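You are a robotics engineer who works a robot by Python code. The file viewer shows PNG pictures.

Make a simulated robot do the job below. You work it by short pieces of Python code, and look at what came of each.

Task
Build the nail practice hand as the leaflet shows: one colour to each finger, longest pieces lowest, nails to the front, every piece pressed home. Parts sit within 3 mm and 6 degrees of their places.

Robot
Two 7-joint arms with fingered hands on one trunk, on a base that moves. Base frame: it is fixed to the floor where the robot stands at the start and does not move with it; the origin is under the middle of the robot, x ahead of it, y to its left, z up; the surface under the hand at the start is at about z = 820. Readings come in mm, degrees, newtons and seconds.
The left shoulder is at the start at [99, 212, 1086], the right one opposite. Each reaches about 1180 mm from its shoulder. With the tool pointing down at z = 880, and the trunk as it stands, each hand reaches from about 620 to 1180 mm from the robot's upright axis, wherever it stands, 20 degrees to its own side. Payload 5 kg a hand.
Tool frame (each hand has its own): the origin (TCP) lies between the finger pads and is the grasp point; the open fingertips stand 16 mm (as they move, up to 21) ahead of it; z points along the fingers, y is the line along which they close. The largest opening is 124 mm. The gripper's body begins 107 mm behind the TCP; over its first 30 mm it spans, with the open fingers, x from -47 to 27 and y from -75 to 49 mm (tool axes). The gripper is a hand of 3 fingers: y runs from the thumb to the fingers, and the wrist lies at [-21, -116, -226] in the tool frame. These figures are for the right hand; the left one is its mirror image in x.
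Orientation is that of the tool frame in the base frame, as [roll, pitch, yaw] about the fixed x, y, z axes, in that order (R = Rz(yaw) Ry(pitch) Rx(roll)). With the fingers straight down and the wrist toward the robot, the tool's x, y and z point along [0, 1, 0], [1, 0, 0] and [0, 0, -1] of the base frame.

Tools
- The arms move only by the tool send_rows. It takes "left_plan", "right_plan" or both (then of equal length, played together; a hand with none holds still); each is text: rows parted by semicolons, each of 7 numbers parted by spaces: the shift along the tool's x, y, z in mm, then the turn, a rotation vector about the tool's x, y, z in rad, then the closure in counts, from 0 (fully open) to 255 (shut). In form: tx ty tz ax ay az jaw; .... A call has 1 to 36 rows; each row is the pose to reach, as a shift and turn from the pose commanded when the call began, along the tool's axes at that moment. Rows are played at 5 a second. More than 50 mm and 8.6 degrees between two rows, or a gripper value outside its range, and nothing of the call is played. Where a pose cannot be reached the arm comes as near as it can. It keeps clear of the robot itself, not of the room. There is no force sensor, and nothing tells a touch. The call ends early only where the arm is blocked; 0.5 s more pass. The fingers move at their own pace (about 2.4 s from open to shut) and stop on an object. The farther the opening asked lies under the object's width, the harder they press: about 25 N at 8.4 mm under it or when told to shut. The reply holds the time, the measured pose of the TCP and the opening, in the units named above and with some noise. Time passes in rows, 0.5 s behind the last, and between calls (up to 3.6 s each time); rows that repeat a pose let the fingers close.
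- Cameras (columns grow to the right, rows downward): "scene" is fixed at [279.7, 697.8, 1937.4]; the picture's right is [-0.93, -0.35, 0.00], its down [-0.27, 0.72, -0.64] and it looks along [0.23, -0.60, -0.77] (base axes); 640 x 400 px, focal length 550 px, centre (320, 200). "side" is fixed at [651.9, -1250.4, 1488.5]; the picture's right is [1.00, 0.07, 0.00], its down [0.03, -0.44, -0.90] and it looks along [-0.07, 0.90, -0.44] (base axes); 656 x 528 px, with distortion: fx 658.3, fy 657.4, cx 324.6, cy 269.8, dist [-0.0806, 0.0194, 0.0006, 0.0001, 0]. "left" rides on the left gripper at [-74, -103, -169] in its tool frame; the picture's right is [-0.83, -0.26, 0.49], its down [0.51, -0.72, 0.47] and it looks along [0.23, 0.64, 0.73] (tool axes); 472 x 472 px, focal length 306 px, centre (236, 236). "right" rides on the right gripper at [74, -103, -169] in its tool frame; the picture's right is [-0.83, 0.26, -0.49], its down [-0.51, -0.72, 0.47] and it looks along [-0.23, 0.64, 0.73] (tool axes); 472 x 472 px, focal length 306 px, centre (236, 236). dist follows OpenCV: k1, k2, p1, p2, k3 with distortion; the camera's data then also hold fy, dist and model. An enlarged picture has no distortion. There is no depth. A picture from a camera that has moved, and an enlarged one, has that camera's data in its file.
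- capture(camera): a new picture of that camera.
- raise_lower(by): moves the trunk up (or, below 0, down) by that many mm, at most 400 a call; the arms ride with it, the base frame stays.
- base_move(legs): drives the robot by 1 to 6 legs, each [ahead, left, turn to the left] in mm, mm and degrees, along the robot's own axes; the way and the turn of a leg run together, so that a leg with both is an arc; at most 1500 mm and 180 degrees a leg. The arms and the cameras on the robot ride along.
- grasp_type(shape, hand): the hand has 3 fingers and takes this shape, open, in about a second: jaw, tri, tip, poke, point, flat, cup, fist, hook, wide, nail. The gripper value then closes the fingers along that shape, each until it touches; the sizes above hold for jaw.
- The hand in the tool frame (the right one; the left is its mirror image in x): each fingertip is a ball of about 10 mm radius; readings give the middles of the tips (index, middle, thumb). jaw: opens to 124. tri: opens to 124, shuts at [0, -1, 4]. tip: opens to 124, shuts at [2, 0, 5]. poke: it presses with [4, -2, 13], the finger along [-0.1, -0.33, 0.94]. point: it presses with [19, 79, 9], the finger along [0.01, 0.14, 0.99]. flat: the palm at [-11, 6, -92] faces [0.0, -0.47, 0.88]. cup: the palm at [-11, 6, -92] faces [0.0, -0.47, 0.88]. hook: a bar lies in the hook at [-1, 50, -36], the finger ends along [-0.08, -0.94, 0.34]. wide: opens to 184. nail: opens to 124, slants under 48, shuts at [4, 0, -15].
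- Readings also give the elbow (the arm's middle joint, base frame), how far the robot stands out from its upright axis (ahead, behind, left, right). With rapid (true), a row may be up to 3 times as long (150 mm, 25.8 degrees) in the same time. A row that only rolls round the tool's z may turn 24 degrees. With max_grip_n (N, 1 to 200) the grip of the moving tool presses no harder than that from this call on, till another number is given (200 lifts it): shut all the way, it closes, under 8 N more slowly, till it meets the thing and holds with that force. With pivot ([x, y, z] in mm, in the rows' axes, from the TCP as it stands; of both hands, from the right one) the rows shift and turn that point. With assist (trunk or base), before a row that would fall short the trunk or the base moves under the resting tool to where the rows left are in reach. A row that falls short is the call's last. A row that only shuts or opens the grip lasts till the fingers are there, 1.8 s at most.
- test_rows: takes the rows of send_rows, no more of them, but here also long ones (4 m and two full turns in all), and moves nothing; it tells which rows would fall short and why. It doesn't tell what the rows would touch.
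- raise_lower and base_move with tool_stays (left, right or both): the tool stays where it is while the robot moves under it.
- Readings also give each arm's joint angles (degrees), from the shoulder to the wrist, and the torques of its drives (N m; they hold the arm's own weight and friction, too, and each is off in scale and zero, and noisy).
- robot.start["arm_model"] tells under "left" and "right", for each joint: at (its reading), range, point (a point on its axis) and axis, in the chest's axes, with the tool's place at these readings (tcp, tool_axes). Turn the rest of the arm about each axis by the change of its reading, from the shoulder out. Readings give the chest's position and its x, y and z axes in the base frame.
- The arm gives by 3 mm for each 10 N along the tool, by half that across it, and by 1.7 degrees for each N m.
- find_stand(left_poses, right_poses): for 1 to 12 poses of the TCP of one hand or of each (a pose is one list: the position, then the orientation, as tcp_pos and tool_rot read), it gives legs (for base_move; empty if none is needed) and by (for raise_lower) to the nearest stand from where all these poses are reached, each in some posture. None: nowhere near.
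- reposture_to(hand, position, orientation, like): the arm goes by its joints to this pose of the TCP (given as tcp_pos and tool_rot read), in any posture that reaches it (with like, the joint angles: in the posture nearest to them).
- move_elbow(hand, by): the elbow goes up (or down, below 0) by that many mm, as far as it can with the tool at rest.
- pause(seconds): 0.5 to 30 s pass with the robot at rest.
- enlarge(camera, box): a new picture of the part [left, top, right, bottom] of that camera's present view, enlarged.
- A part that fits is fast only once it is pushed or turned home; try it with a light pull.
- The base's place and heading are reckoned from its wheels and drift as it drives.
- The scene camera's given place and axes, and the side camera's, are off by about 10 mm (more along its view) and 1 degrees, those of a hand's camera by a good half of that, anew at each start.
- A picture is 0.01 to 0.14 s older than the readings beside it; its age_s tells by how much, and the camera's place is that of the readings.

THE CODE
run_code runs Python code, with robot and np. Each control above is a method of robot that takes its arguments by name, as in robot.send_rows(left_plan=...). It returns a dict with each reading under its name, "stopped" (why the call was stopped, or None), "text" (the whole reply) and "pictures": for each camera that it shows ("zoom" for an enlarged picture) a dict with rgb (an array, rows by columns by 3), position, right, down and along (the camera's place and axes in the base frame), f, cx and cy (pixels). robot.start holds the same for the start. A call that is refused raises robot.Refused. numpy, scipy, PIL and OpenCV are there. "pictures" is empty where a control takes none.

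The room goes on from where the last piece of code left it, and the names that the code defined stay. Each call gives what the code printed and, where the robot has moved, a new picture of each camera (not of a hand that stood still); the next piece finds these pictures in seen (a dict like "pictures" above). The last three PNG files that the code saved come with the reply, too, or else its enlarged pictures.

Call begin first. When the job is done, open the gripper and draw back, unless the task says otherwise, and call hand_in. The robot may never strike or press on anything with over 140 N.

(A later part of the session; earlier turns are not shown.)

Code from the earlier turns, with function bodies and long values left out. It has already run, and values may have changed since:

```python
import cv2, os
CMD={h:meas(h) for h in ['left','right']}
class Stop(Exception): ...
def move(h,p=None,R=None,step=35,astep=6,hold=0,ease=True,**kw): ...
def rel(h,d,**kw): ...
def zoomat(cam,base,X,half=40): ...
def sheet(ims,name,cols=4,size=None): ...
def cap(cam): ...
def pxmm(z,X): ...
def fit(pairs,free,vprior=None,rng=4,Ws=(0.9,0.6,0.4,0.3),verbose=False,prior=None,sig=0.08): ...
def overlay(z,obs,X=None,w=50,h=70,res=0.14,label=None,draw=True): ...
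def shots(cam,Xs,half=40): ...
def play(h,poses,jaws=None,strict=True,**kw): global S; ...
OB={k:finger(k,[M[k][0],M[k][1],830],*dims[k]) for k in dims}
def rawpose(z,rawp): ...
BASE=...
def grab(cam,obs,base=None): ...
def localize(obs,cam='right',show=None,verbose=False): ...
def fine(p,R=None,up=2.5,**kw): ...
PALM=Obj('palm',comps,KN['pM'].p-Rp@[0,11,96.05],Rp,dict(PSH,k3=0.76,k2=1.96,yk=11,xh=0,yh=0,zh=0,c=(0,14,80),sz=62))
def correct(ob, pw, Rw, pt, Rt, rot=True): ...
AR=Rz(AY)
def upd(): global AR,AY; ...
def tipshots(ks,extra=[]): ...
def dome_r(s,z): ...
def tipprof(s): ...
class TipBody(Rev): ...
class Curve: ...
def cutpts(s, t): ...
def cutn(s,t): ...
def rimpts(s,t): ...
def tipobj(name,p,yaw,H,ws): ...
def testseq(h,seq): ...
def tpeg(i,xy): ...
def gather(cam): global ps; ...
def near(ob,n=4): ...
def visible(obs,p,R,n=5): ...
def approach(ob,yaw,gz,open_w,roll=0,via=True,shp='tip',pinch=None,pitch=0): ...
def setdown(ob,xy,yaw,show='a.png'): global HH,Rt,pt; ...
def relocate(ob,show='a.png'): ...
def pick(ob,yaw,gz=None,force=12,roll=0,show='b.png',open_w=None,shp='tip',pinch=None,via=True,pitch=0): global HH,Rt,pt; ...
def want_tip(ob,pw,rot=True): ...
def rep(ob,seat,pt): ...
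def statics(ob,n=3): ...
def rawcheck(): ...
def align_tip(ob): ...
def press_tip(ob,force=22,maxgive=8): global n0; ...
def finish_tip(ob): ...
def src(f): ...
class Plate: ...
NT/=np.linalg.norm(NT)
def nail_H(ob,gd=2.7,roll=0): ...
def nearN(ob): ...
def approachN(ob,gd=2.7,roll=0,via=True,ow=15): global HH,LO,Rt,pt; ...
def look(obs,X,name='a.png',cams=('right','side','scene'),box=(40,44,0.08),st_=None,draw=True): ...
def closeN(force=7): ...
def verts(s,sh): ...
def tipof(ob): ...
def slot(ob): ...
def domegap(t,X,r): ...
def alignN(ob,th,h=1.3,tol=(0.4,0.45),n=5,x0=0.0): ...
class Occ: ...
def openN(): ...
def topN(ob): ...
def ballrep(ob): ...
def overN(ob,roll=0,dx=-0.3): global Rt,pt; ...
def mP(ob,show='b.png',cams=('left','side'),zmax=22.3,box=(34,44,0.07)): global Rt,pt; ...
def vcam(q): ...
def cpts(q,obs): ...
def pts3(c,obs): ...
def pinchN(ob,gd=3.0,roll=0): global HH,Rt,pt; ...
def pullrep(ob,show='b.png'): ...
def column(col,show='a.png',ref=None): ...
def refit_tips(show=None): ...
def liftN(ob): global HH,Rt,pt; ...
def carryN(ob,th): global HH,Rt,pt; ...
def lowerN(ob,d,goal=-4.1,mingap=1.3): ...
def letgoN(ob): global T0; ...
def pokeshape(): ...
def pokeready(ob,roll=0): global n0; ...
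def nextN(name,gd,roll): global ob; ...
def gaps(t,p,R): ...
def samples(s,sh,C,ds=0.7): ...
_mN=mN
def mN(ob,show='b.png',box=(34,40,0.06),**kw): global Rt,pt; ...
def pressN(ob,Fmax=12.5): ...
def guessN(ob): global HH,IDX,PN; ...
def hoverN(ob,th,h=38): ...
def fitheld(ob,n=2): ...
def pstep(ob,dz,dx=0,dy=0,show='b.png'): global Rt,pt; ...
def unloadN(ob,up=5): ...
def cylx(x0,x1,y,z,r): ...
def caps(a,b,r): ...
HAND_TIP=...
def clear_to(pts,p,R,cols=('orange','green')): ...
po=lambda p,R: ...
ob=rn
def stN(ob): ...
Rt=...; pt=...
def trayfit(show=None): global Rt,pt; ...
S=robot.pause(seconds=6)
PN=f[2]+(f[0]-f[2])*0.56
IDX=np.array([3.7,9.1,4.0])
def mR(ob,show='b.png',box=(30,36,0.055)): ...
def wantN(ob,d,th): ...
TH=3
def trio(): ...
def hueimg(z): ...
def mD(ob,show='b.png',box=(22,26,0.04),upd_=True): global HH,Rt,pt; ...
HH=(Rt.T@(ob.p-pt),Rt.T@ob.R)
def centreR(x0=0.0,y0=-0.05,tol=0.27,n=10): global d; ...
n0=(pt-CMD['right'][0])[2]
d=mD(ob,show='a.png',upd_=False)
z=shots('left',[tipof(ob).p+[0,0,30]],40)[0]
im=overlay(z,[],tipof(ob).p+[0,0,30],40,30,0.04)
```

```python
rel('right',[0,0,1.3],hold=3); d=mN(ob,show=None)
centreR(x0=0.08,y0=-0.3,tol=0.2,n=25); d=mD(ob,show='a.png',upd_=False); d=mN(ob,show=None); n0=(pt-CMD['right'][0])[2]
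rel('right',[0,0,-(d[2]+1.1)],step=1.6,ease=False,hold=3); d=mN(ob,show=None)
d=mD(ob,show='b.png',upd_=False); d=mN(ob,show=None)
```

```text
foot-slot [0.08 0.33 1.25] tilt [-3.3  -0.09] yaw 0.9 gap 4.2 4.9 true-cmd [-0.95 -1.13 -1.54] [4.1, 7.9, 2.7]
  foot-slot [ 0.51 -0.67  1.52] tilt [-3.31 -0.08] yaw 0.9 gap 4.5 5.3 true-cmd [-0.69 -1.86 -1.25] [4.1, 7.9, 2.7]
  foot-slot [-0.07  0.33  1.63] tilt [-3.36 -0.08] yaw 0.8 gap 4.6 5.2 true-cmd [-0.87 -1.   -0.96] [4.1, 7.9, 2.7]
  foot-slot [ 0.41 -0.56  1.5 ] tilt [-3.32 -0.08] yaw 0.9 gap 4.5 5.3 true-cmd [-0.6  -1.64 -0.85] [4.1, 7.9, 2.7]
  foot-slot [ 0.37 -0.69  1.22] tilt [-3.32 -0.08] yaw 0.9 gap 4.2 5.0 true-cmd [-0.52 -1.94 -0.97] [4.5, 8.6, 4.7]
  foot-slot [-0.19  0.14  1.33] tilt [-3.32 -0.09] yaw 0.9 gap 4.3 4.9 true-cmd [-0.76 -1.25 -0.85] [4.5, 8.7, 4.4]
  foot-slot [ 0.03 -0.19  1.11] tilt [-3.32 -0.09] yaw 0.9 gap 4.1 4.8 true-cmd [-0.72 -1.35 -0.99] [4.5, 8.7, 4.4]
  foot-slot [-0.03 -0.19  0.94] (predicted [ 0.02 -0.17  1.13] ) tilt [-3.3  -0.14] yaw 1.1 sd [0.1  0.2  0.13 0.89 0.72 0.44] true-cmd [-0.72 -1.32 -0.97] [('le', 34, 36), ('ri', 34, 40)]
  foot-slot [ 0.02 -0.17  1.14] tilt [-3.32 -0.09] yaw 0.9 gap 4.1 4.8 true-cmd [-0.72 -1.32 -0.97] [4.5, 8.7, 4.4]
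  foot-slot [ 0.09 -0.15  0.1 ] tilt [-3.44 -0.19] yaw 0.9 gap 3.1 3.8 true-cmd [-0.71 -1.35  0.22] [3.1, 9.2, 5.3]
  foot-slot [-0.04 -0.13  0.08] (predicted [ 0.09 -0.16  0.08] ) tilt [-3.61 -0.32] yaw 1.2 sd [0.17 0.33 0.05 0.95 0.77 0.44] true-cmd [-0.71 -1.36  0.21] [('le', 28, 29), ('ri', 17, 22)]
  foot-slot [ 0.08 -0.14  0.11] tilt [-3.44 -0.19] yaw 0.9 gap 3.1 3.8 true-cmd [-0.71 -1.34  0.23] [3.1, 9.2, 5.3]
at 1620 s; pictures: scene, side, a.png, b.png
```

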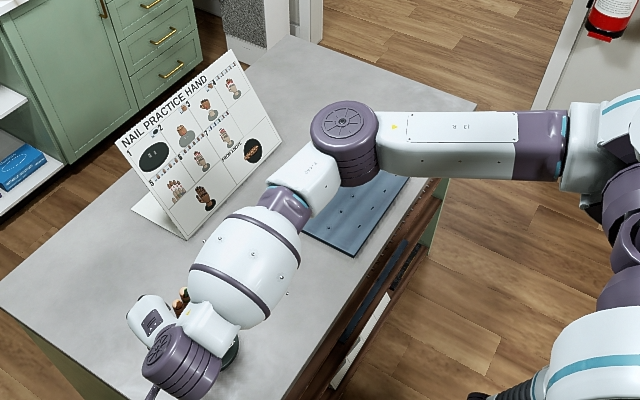

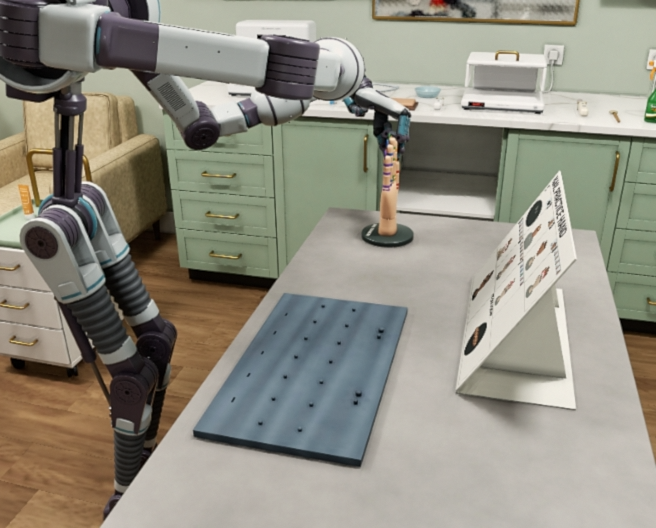

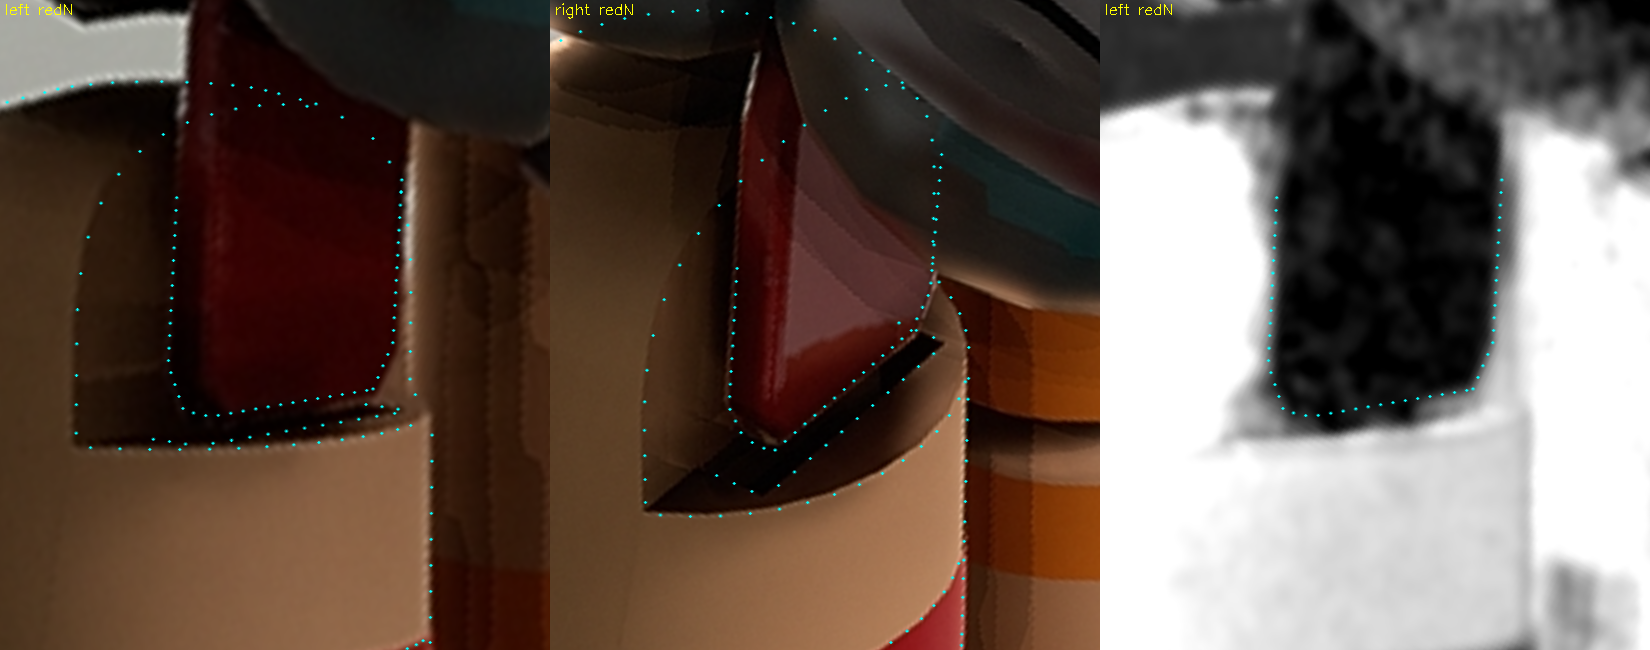

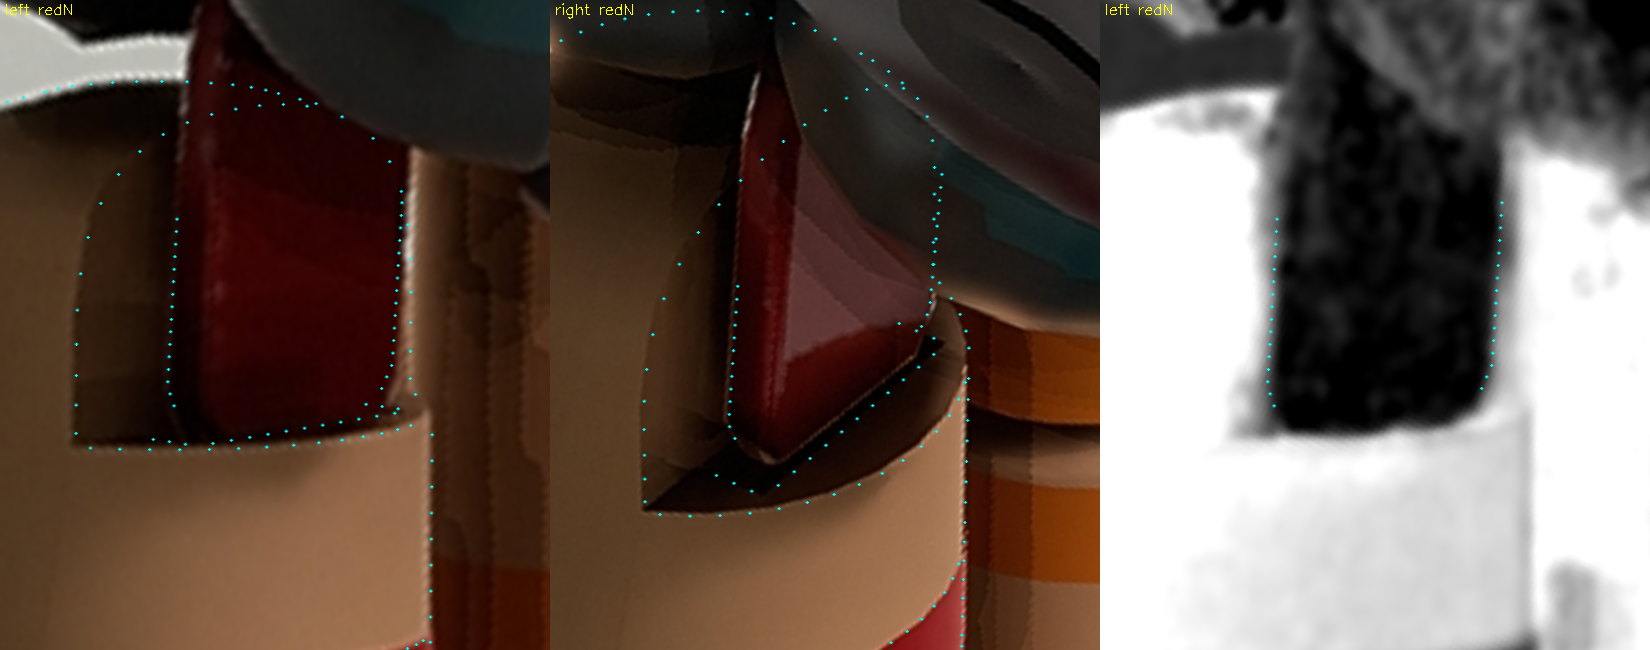

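```python
rel('right',[0,0,3],step=1.6,ease=False,hold=1); rel('right',AR@[-7.0,0,0],step=3,hold=3); d=mN(ob,show=None); n0=(pt-CMD['right'][0])[2]
for i in range(4):
    rel('right',[0,0,-1.2],step=1.6,ease=False,hold=3); d=mN(ob,show=None)
    if (pt-CMD['right'][0])[2]-n0>0.9 or d[2]<-2.2: break
d=mR(ob,show='b.png')
```

```text
foot-slot [-6.27 -0.43  1.77] tilt [-3.35 -0.08] yaw 0.8 gap 5.0 5.3 true-cmd [-0.07 -1.62 -1.13] [3.1, 9.2, 5.3]
  foot-slot [-6.41 -0.59  0.24] tilt [-3.35 -0.07] yaw 0.9 gap 3.5 3.8 true-cmd [-0.24 -1.72 -1.46] [3.1, 9.2, 5.3]
  foot-slot [-6.5  -0.55  0.11] tilt [-3.39 -0.14] yaw 0.8 gap 3.4 3.7 true-cmd [-0.35 -1.69 -0.39] [3.1, 9.2, 5.3]
  foot-slot [-6.63 -0.52  0.12] tilt [-3.43 -0.28] yaw 0.9 gap 3.4 3.7 true-cmd [-0.5  -1.69  0.81] [3.1, 9.2, 5.3]
  foot-slot [-6.6  -0.57  0.06] tilt [-3.44 -0.28] yaw 0.9 gap 3.4 3.6 true-cmd [-0.48 -1.75  0.75] [3.1, 9.2, 5.3]
at 1625 s; pictures: scene, right, side, b.png
```

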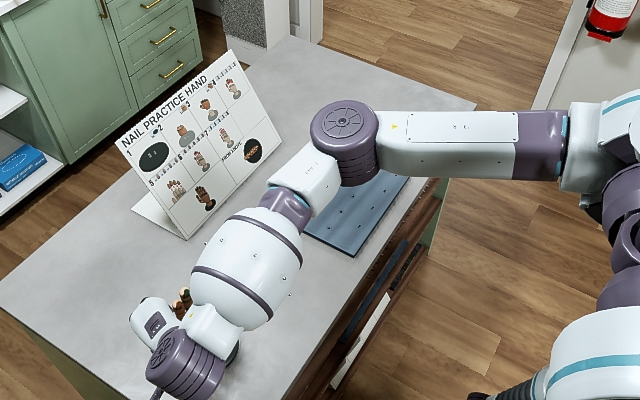

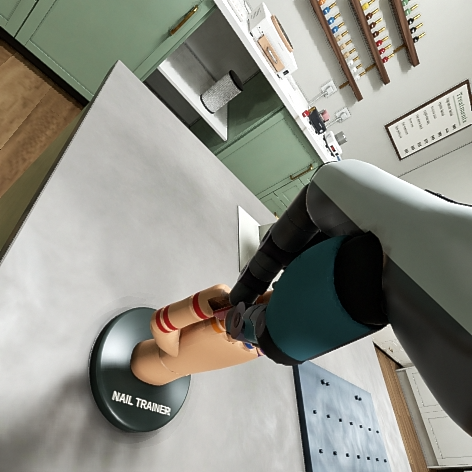

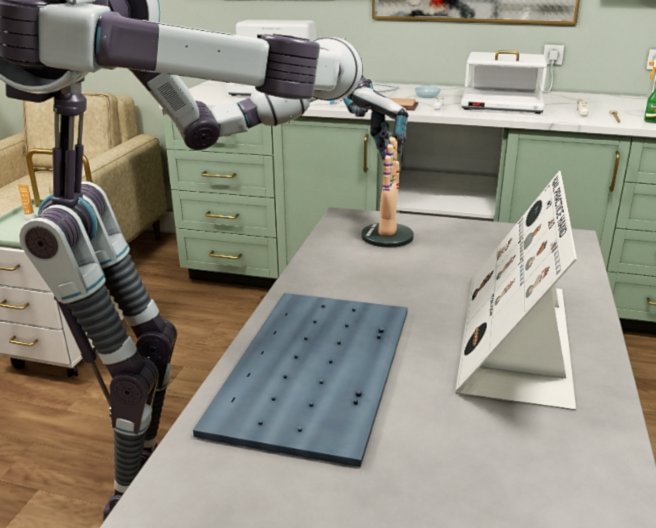

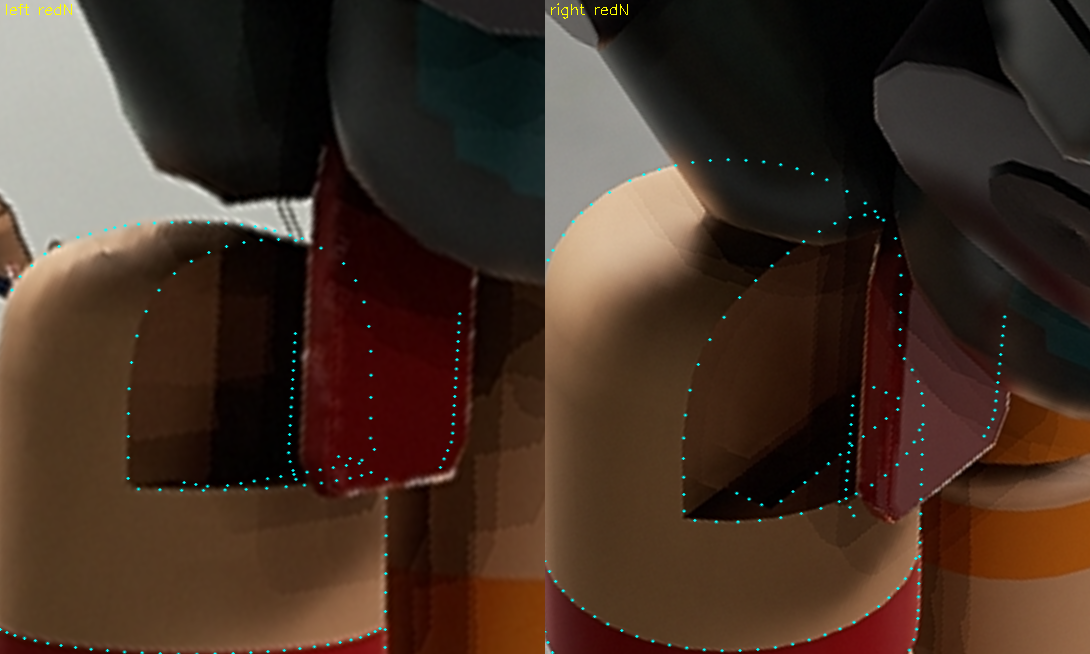

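```python
rel('right',[0,0,4])
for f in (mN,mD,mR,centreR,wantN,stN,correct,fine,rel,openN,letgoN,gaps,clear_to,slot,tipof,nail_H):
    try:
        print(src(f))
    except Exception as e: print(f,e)
print(CMD['right'])
```

```text
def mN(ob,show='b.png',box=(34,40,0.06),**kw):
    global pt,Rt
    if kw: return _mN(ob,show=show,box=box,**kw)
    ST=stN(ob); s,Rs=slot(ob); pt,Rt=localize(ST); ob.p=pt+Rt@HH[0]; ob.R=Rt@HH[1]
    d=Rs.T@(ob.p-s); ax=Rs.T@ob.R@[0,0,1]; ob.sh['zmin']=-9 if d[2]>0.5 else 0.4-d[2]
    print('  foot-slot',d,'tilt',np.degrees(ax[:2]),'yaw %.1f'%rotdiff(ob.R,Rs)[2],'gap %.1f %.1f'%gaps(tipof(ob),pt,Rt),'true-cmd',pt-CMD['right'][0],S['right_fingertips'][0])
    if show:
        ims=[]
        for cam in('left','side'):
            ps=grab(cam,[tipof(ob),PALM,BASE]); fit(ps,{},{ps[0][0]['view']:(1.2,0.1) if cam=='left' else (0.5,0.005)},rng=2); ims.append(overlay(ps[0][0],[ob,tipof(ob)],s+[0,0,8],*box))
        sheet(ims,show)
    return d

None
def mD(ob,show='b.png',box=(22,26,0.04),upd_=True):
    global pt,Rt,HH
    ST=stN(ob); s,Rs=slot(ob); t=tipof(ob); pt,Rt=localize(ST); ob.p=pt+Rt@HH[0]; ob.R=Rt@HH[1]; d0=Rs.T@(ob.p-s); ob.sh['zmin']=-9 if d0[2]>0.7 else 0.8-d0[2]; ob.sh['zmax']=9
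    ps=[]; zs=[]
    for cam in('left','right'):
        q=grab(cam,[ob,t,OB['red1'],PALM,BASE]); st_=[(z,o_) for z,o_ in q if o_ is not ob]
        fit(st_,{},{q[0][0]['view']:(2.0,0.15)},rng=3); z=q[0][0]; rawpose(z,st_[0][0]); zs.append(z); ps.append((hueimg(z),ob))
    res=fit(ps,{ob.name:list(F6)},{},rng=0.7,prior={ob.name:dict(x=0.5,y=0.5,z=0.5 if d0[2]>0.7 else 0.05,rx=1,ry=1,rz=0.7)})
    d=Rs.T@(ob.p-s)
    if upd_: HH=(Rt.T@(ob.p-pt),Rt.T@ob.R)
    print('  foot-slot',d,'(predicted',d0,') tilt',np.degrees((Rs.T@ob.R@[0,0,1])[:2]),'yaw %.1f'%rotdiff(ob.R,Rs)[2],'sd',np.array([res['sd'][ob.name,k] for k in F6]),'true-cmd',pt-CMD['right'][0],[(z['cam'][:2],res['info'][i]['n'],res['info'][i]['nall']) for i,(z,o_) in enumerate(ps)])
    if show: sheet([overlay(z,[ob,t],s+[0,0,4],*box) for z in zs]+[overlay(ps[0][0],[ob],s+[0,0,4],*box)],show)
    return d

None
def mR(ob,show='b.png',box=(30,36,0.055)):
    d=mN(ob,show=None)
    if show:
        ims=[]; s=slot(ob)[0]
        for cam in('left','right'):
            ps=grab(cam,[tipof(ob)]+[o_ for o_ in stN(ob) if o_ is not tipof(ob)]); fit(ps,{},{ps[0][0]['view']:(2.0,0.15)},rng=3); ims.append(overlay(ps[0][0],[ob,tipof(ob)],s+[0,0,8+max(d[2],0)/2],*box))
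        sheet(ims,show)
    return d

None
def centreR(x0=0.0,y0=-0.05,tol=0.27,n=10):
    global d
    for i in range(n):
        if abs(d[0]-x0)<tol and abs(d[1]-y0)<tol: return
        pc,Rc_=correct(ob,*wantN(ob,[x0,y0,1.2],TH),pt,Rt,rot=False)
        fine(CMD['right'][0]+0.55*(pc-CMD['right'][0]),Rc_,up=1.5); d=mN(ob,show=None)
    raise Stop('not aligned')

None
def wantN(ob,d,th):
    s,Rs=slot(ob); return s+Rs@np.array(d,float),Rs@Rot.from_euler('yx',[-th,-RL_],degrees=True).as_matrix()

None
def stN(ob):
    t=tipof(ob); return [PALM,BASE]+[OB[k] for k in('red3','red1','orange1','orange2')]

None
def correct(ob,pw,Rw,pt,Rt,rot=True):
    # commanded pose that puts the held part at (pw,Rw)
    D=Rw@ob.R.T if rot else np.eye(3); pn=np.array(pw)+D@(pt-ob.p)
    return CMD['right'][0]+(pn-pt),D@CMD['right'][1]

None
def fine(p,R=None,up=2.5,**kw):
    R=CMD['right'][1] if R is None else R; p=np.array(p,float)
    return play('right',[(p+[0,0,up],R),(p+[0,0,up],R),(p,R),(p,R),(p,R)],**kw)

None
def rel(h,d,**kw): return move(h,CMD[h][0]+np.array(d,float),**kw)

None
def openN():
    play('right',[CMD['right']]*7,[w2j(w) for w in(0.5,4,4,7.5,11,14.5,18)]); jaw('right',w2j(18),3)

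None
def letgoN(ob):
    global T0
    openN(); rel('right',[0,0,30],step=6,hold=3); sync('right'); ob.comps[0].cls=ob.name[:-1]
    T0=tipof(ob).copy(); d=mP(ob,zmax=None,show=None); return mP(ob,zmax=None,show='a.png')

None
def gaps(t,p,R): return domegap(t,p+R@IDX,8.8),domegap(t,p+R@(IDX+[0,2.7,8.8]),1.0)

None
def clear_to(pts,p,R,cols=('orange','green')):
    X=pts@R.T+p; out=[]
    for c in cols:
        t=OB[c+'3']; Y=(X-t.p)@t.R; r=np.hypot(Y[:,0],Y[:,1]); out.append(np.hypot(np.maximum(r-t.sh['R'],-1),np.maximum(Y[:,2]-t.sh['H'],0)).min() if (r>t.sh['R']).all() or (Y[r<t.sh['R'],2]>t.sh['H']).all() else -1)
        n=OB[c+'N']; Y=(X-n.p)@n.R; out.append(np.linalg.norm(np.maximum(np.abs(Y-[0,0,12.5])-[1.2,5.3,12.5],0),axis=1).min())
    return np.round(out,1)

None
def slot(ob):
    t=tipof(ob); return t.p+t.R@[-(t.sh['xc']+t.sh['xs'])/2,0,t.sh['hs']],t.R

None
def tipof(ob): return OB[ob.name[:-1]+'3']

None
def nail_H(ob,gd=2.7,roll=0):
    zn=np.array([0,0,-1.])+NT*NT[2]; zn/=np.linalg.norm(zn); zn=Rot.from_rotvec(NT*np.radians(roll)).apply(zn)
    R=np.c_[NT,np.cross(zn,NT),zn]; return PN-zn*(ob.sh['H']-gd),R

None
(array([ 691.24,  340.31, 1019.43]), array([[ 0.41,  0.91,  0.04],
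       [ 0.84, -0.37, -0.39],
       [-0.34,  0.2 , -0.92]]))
at 1626 s; pictures: scene, side
```

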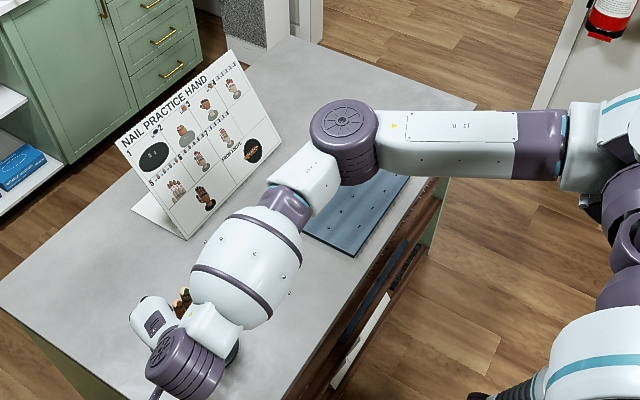

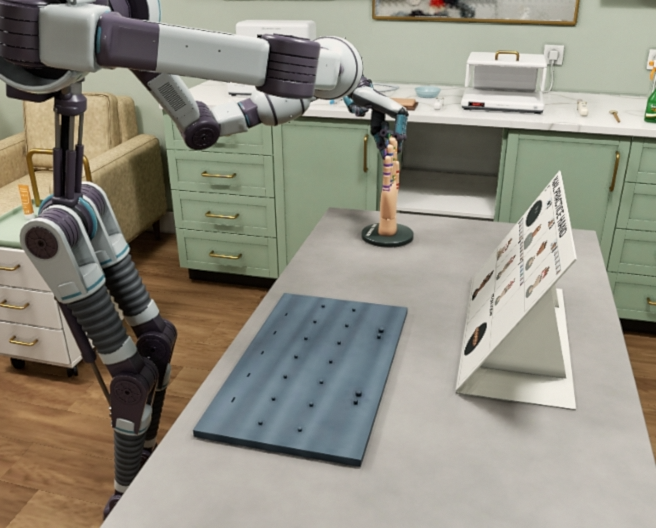

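```python
d=mD(ob,upd_=False,box=(40,50,0.07))
print(ob.sh, tipof(ob).sh)
print(HH, IDX, NT, PN)
print(gaps(tipof(ob),pt,Rt), clear_to(HAND_TIP,pt,Rt))
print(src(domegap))
print(S['right_fingertips'], S.get('right_opening'))
print(list(S.keys()))
```

```text
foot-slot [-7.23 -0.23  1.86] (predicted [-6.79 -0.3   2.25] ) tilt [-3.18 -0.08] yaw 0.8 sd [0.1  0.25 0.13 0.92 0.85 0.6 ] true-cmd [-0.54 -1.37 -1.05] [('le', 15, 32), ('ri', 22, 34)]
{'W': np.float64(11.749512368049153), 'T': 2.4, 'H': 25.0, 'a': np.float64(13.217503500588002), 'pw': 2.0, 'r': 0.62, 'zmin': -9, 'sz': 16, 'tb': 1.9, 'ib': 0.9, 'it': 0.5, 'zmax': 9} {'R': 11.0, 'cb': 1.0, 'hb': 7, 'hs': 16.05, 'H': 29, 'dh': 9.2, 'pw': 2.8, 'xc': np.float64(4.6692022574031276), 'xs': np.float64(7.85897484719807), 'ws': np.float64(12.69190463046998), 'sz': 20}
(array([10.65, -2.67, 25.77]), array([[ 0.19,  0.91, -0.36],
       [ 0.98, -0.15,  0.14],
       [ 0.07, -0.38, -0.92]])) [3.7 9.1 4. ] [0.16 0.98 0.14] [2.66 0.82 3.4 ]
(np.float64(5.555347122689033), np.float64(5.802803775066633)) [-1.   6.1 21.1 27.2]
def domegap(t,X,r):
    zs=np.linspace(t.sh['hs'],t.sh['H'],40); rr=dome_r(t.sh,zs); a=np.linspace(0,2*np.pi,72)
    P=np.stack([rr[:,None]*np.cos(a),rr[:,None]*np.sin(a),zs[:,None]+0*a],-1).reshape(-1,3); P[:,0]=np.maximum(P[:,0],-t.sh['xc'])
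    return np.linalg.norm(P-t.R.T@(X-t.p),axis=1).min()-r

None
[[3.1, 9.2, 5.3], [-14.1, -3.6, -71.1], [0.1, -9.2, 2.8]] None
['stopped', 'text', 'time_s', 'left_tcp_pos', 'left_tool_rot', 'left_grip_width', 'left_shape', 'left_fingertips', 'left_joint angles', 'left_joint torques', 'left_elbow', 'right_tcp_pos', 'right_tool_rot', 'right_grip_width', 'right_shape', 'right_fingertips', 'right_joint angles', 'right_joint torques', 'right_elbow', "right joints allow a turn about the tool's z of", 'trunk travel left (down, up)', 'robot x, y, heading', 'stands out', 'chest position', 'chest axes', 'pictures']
at 1626 s; pictures: b.png
```

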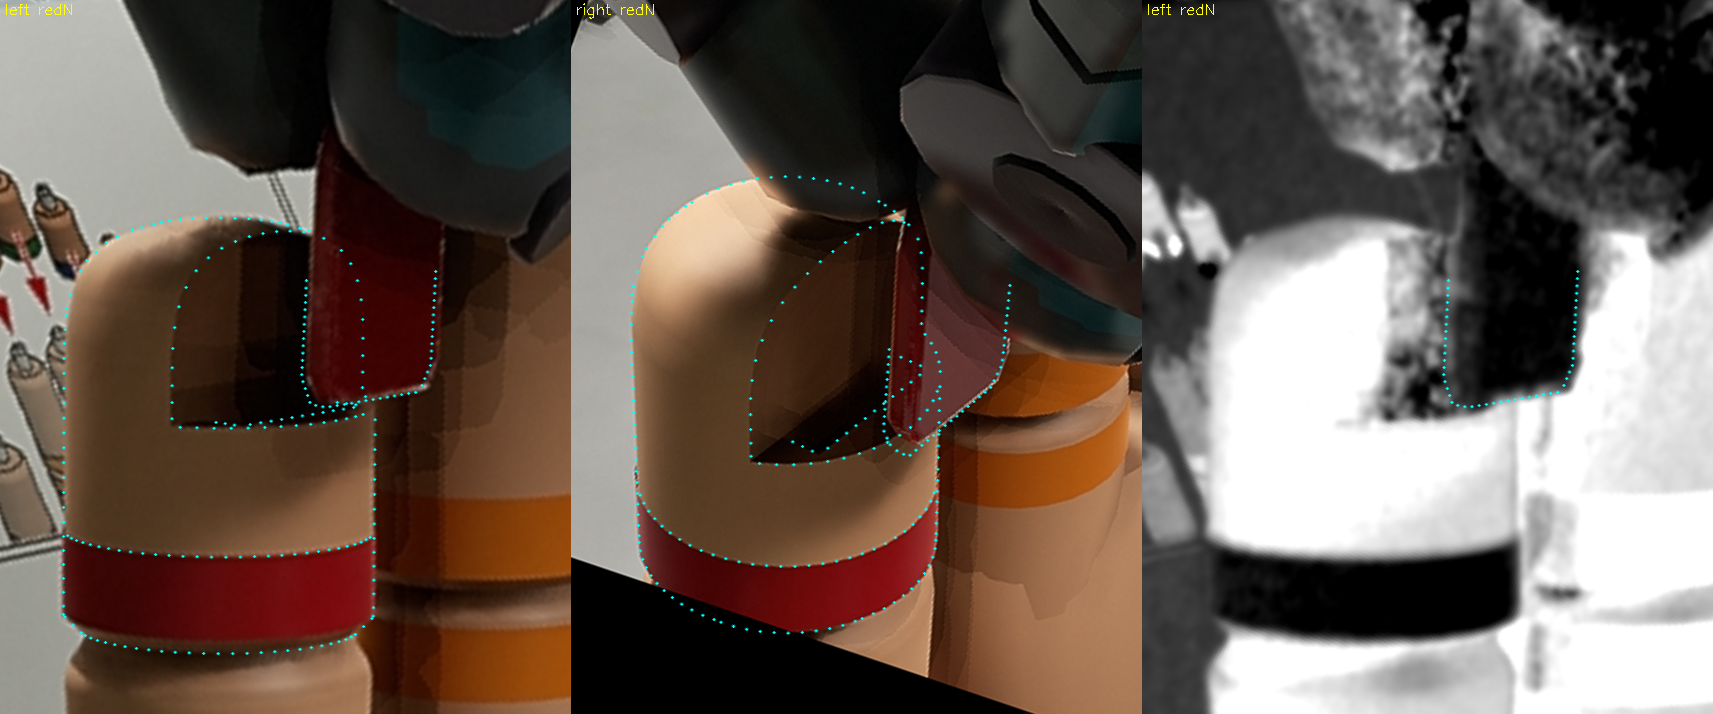

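```python
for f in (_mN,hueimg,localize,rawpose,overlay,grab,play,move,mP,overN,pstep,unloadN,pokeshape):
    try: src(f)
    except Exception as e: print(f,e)
t=tipof(ob); s,Rs=slot(ob)
print(s, OB['orange3'].p, t.p)
X=HAND_TIP@Rt.T+pt; o=OB['orange3']; Y=(X-o.p)@o.R; r=np.hypot(Y[:,0],Y[:,1]); m=(r<13)&(Y[:,2]<32)
print(HAND_TIP.shape, HAND_TIP[m], Y[m])
```

```text
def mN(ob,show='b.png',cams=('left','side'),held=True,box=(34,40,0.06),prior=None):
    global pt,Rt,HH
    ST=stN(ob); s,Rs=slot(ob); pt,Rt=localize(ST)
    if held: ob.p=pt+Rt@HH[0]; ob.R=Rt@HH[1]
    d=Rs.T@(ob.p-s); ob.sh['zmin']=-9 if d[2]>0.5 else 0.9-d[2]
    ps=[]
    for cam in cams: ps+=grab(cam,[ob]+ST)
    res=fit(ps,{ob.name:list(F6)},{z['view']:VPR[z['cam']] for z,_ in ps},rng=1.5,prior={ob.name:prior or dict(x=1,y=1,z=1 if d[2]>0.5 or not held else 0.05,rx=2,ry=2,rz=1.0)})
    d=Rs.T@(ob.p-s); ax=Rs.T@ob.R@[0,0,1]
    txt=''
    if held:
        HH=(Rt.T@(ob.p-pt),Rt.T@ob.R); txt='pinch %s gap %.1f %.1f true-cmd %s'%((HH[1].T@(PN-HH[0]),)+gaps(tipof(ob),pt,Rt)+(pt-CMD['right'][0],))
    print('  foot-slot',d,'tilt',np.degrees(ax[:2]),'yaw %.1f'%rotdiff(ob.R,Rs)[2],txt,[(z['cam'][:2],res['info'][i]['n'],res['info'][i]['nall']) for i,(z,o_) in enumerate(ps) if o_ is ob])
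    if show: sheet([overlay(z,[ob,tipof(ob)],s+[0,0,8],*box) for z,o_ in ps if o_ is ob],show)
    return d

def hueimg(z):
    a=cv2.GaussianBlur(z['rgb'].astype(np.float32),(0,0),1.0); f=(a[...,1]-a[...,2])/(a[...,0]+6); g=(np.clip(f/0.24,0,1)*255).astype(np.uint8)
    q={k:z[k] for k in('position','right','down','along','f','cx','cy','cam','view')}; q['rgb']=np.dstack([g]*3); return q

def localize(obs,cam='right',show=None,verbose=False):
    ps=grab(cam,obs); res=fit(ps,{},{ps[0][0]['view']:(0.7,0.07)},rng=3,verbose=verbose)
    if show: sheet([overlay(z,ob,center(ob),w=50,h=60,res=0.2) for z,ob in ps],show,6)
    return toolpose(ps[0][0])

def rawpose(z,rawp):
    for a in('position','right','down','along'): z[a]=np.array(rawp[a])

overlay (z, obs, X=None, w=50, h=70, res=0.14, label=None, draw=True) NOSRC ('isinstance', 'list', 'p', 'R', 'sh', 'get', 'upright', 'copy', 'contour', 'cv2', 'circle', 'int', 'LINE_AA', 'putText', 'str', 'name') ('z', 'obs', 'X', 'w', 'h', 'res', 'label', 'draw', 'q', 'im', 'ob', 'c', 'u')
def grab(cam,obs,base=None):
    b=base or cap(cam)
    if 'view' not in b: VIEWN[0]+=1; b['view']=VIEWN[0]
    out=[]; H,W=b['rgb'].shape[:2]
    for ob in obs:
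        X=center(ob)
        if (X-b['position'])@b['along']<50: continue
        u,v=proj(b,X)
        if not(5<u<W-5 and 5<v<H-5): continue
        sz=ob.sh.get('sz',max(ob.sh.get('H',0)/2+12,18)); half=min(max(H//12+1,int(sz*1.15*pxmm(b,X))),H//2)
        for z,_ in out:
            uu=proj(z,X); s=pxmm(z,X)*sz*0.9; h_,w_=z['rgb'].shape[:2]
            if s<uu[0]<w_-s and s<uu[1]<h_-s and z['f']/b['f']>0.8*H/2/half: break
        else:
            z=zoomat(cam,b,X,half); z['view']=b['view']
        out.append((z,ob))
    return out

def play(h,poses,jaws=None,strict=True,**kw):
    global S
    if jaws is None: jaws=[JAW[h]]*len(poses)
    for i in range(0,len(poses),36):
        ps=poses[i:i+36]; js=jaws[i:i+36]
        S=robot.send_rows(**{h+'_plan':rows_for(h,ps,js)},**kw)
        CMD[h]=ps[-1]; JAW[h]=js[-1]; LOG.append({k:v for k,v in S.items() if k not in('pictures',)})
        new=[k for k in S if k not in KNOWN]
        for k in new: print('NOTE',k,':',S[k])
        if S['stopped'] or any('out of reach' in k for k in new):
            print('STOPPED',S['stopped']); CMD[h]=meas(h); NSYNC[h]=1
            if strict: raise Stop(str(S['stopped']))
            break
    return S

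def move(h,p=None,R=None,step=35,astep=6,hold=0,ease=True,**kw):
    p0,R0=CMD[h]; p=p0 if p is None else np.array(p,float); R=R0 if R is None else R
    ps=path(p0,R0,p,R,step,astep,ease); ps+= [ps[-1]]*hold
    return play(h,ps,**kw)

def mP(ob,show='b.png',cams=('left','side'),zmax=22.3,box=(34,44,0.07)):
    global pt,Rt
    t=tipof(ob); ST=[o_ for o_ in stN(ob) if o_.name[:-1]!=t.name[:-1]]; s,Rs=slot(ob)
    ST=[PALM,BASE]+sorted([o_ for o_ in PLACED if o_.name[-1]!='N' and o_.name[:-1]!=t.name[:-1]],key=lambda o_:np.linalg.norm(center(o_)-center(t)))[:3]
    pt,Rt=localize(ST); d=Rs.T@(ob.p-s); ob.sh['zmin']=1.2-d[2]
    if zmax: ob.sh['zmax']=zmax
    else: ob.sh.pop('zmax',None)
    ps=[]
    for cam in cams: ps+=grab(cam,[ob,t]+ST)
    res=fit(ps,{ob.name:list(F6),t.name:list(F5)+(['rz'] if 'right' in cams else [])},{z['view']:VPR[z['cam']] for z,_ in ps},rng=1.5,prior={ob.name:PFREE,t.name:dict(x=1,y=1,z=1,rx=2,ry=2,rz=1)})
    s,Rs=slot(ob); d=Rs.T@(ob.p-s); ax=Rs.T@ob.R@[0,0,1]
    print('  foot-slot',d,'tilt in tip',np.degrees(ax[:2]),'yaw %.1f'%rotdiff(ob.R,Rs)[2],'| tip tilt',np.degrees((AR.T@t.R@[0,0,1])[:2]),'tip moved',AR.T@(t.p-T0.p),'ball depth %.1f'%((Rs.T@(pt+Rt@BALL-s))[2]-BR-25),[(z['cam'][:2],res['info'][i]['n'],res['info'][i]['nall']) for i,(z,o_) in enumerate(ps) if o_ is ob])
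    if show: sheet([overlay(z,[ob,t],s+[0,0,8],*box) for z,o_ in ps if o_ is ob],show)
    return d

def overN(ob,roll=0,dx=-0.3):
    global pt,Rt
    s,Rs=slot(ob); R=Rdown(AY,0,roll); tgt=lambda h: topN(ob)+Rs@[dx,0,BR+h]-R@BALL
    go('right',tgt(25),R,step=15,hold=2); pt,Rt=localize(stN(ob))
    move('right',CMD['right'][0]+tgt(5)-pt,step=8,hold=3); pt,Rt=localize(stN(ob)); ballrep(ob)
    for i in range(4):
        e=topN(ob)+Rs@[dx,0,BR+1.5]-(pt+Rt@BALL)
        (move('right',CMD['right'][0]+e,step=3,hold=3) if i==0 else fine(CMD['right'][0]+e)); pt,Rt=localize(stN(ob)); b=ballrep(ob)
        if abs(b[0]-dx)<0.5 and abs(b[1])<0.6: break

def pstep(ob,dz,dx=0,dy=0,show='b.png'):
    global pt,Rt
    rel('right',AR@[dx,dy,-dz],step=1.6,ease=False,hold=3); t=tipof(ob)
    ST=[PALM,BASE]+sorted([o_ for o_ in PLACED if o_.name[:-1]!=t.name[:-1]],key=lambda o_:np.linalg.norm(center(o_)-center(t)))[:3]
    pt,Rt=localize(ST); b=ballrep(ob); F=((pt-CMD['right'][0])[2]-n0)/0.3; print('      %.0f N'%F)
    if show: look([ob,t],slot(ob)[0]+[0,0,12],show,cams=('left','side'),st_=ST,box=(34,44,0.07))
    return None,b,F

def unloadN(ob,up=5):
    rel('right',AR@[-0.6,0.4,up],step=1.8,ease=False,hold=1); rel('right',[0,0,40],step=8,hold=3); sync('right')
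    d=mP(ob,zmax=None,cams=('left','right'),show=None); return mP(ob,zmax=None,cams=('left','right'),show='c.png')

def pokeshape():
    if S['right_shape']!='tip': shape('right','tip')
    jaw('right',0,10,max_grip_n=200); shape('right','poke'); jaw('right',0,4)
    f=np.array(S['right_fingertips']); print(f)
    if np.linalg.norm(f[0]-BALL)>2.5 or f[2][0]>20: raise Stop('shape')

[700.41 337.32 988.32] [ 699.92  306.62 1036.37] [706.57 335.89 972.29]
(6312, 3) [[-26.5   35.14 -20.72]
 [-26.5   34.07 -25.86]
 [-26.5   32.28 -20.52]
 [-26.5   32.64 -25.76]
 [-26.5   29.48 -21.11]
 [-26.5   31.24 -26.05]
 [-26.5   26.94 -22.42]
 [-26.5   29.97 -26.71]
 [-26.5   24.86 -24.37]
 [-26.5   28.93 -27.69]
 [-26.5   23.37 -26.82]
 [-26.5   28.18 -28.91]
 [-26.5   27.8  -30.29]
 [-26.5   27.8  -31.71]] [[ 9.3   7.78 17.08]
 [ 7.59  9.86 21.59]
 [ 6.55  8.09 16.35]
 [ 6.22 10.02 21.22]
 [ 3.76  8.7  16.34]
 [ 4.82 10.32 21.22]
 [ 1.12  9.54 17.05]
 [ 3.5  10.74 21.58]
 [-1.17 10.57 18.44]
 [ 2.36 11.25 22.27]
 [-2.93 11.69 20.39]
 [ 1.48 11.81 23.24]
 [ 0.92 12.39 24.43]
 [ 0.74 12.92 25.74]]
at 1626 s; pictures: none, as the robot has not moved
```

```python
ims=[]
for cam in ('left','side','scene'):
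    b=cap(cam); X=OB['orange3'].p+[0,10,10]; half=int(max(55*pxmm(b,X),b['rgb'].shape[0]/12+1)); z=zoomat(cam,b,X,half)
    im=cv2.resize(z['rgb'],(590,590),interpolation=cv2.INTER_CUBIC); im=(255*(im/255.)**0.7).astype(np.uint8); ims.append(im)
from PIL import Image
Image.fromarray(np.hstack(ims)).save('a.png')
```

```text
at 1626 s; pictures: a.png
```

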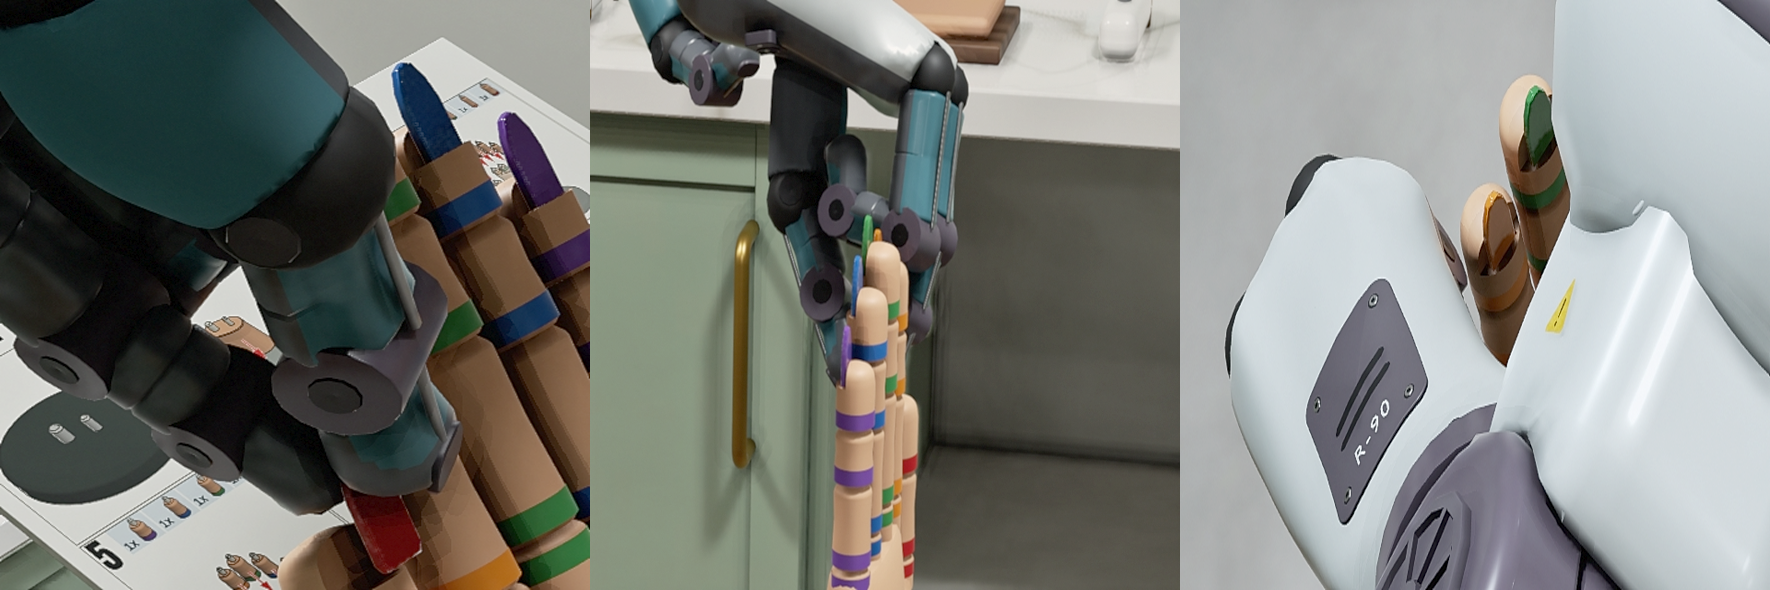

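```python
d=mN(ob,show=None)
TH=12
pc,Rc_=correct(ob,*wantN(ob,[-1.2,0.3,3.5],TH),pt,Rt)
print(pc,CMD['right'][0])
def sgap(p,R):
    X=HAND_TIP@R.T+p; o=OB['orange3']; Y=(X-o.p)@o.R; r=np.hypot(Y[:,0],Y[:,1]); m=Y[:,2]<26
    return r[m].min()-11
D=Rc_@CMD['right'][1].T
print(sgap(pt,Rt), sgap(pt+pc-CMD['right'][0],D@Rt), clear_to(HAND_TIP,pt+pc-CMD['right'][0],D@Rt))
rel('right',[0,0,1.5])
move('right',pc,Rc_,step=2,astep=2,hold=3)
d=mD(ob,upd_=False,box=(34,42,0.06))
def scn(name='a.png'):
    ims=[]
    for cam in ('side','scene'):
        b=cap(cam); X=OB['orange3'].p+[0,10,20]; half=int(max(35*pxmm(b,X),b['rgb'].shape[0]/12+1)); z=zoomat(cam,b,X,half)
        im=cv2.resize(z['rgb'],(590,590),interpolation=cv2.INTER_CUBIC); im=(255*(im/255.)**0.7).astype(np.uint8); ims.append(im)
    Image.fromarray(np.hstack(ims)).save(name)
scn()
```

```text
foot-slot [-6.79 -0.3   2.25] tilt [-3.32 -0.09] yaw 0.9 gap 5.6 5.8 true-cmd [-0.54 -1.37 -1.05] [3.1, 9.2, 5.3]
[ 692.78  340.6  1019.93] [ 691.24  340.31 1019.43]
-1.5310172873414611 -2.3220295292892263 [-1.   5.  20.8 25.8]
  foot-slot [-1.15  0.31  2.93] (predicted [-0.76  0.19  3.37] ) tilt [-12.    -0.26] yaw 0.5 sd [0.12 0.24 0.11 0.84 0.76 0.47] true-cmd [-0.27 -1.77 -1.2 ] [('le', 33, 50), ('ri', 27, 39)]
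at 1629 s; pictures: scene, right, side, b.png, a.png
```

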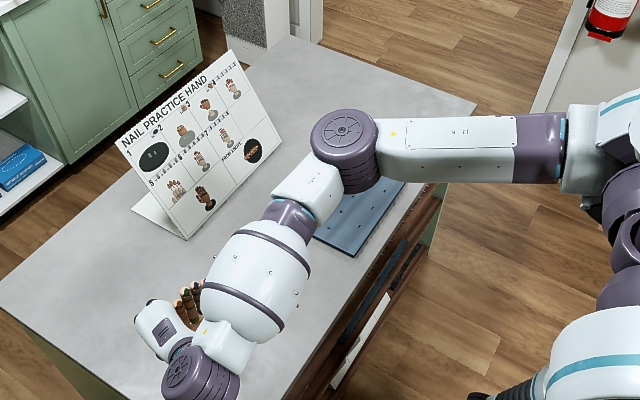

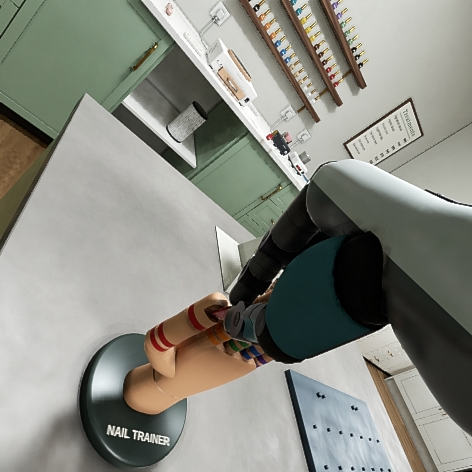

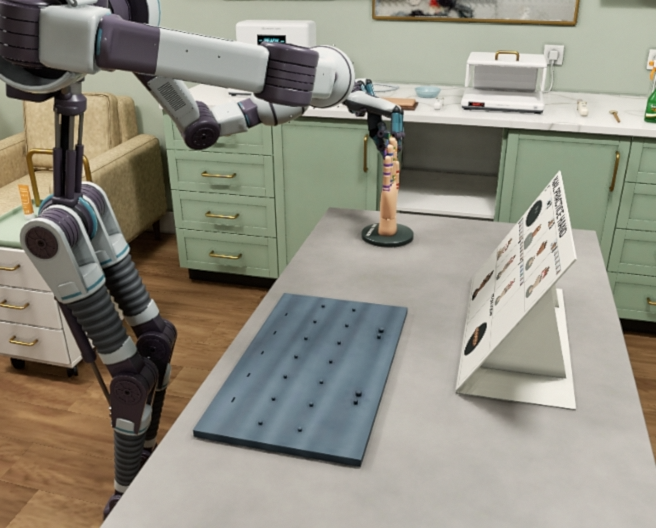

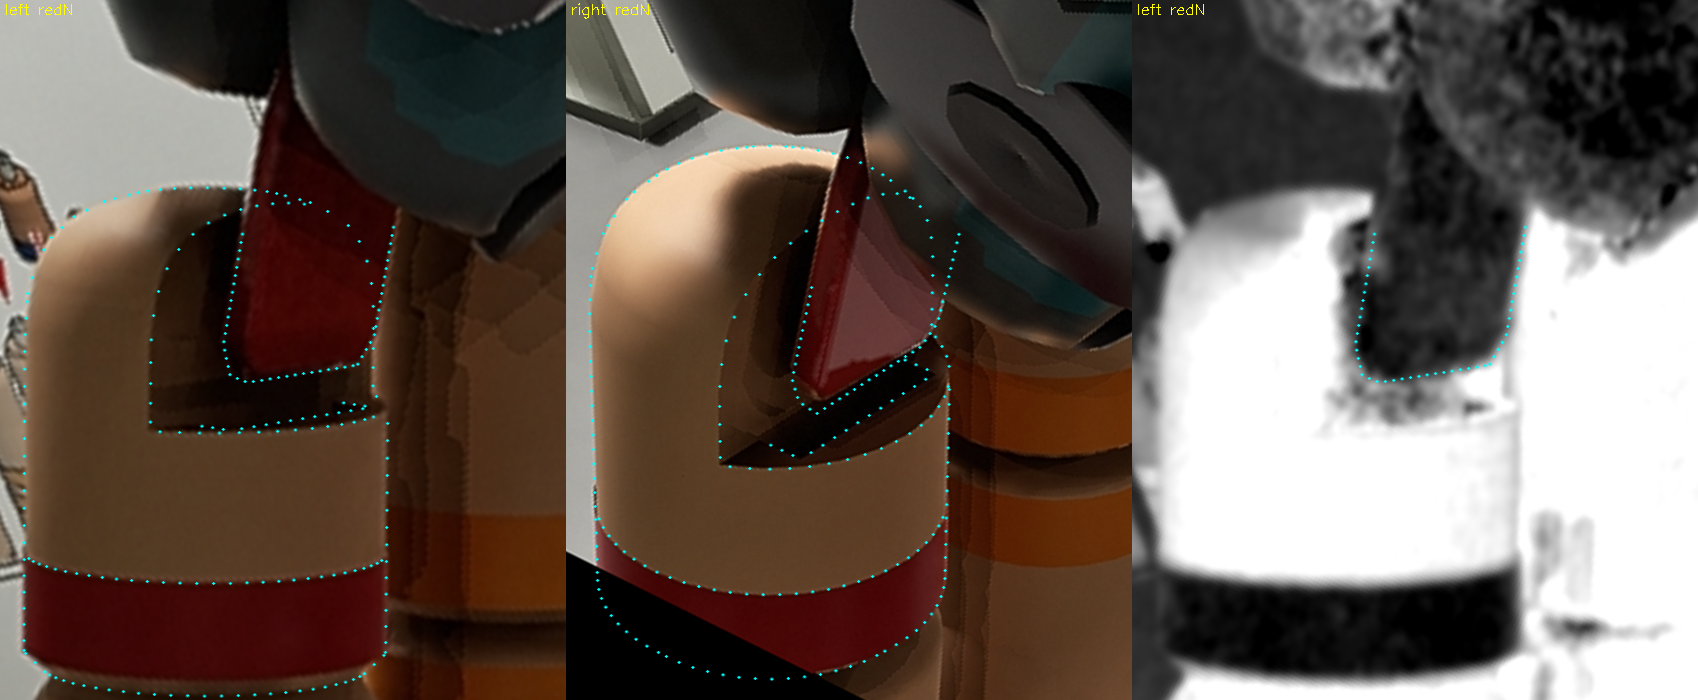

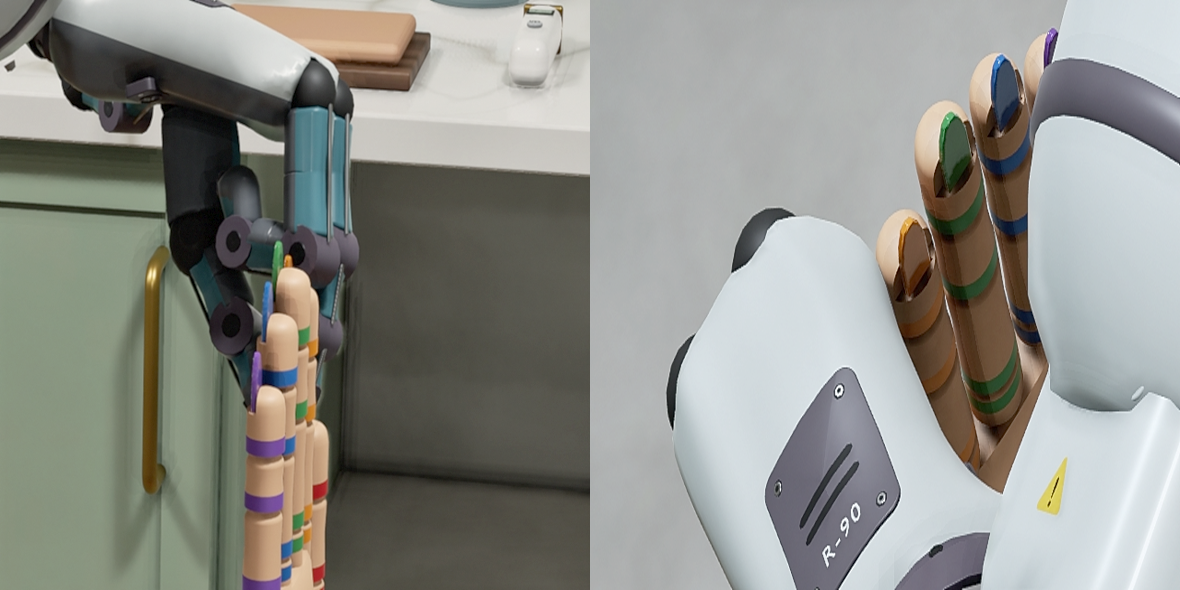

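```python
def close2(ob,name='b.png',w=20,h=16,res=0.025,zc=2,gam=0.55,navg=3,fitcam=True):
    s,Rs=slot(ob); t=tipof(ob); rows=[[],[]]; zs=[]
    for cam in('left','right'):
        q=grab(cam,[ob,t,OB['red1'],PALM,BASE]); st_=[(z,o_) for z,o_ in q if o_ is not ob]
        fit(st_,{},{q[0][0]['view']:(2.0,0.15)},rng=3); z=q[0][0]; rawpose(z,st_[0][0])
        z2=dict(z); z2['rgb']=(255*(z['rgb']/255.)**gam).astype(np.uint8); zs.append(z2)
        rows[0].append(overlay(z2,[ob,t],s+[0,0,zc],w,h,res,draw=False)); rows[1].append(overlay(z2,[ob,t],s+[0,0,zc],w,h,res))
    Image.fromarray(np.vstack([np.hstack(r) for r in rows])).save(name); return zs
d=mN(ob,show=None)
zs=close2(ob)
```

```text
foot-slot [-0.76  0.19  3.37] tilt [-12.07  -0.42] yaw 0.2 gap 7.5 8.4 true-cmd [-0.27 -1.77 -1.2 ] [3.1, 9.2, 5.3]
at 1629 s; pictures: b.png
```

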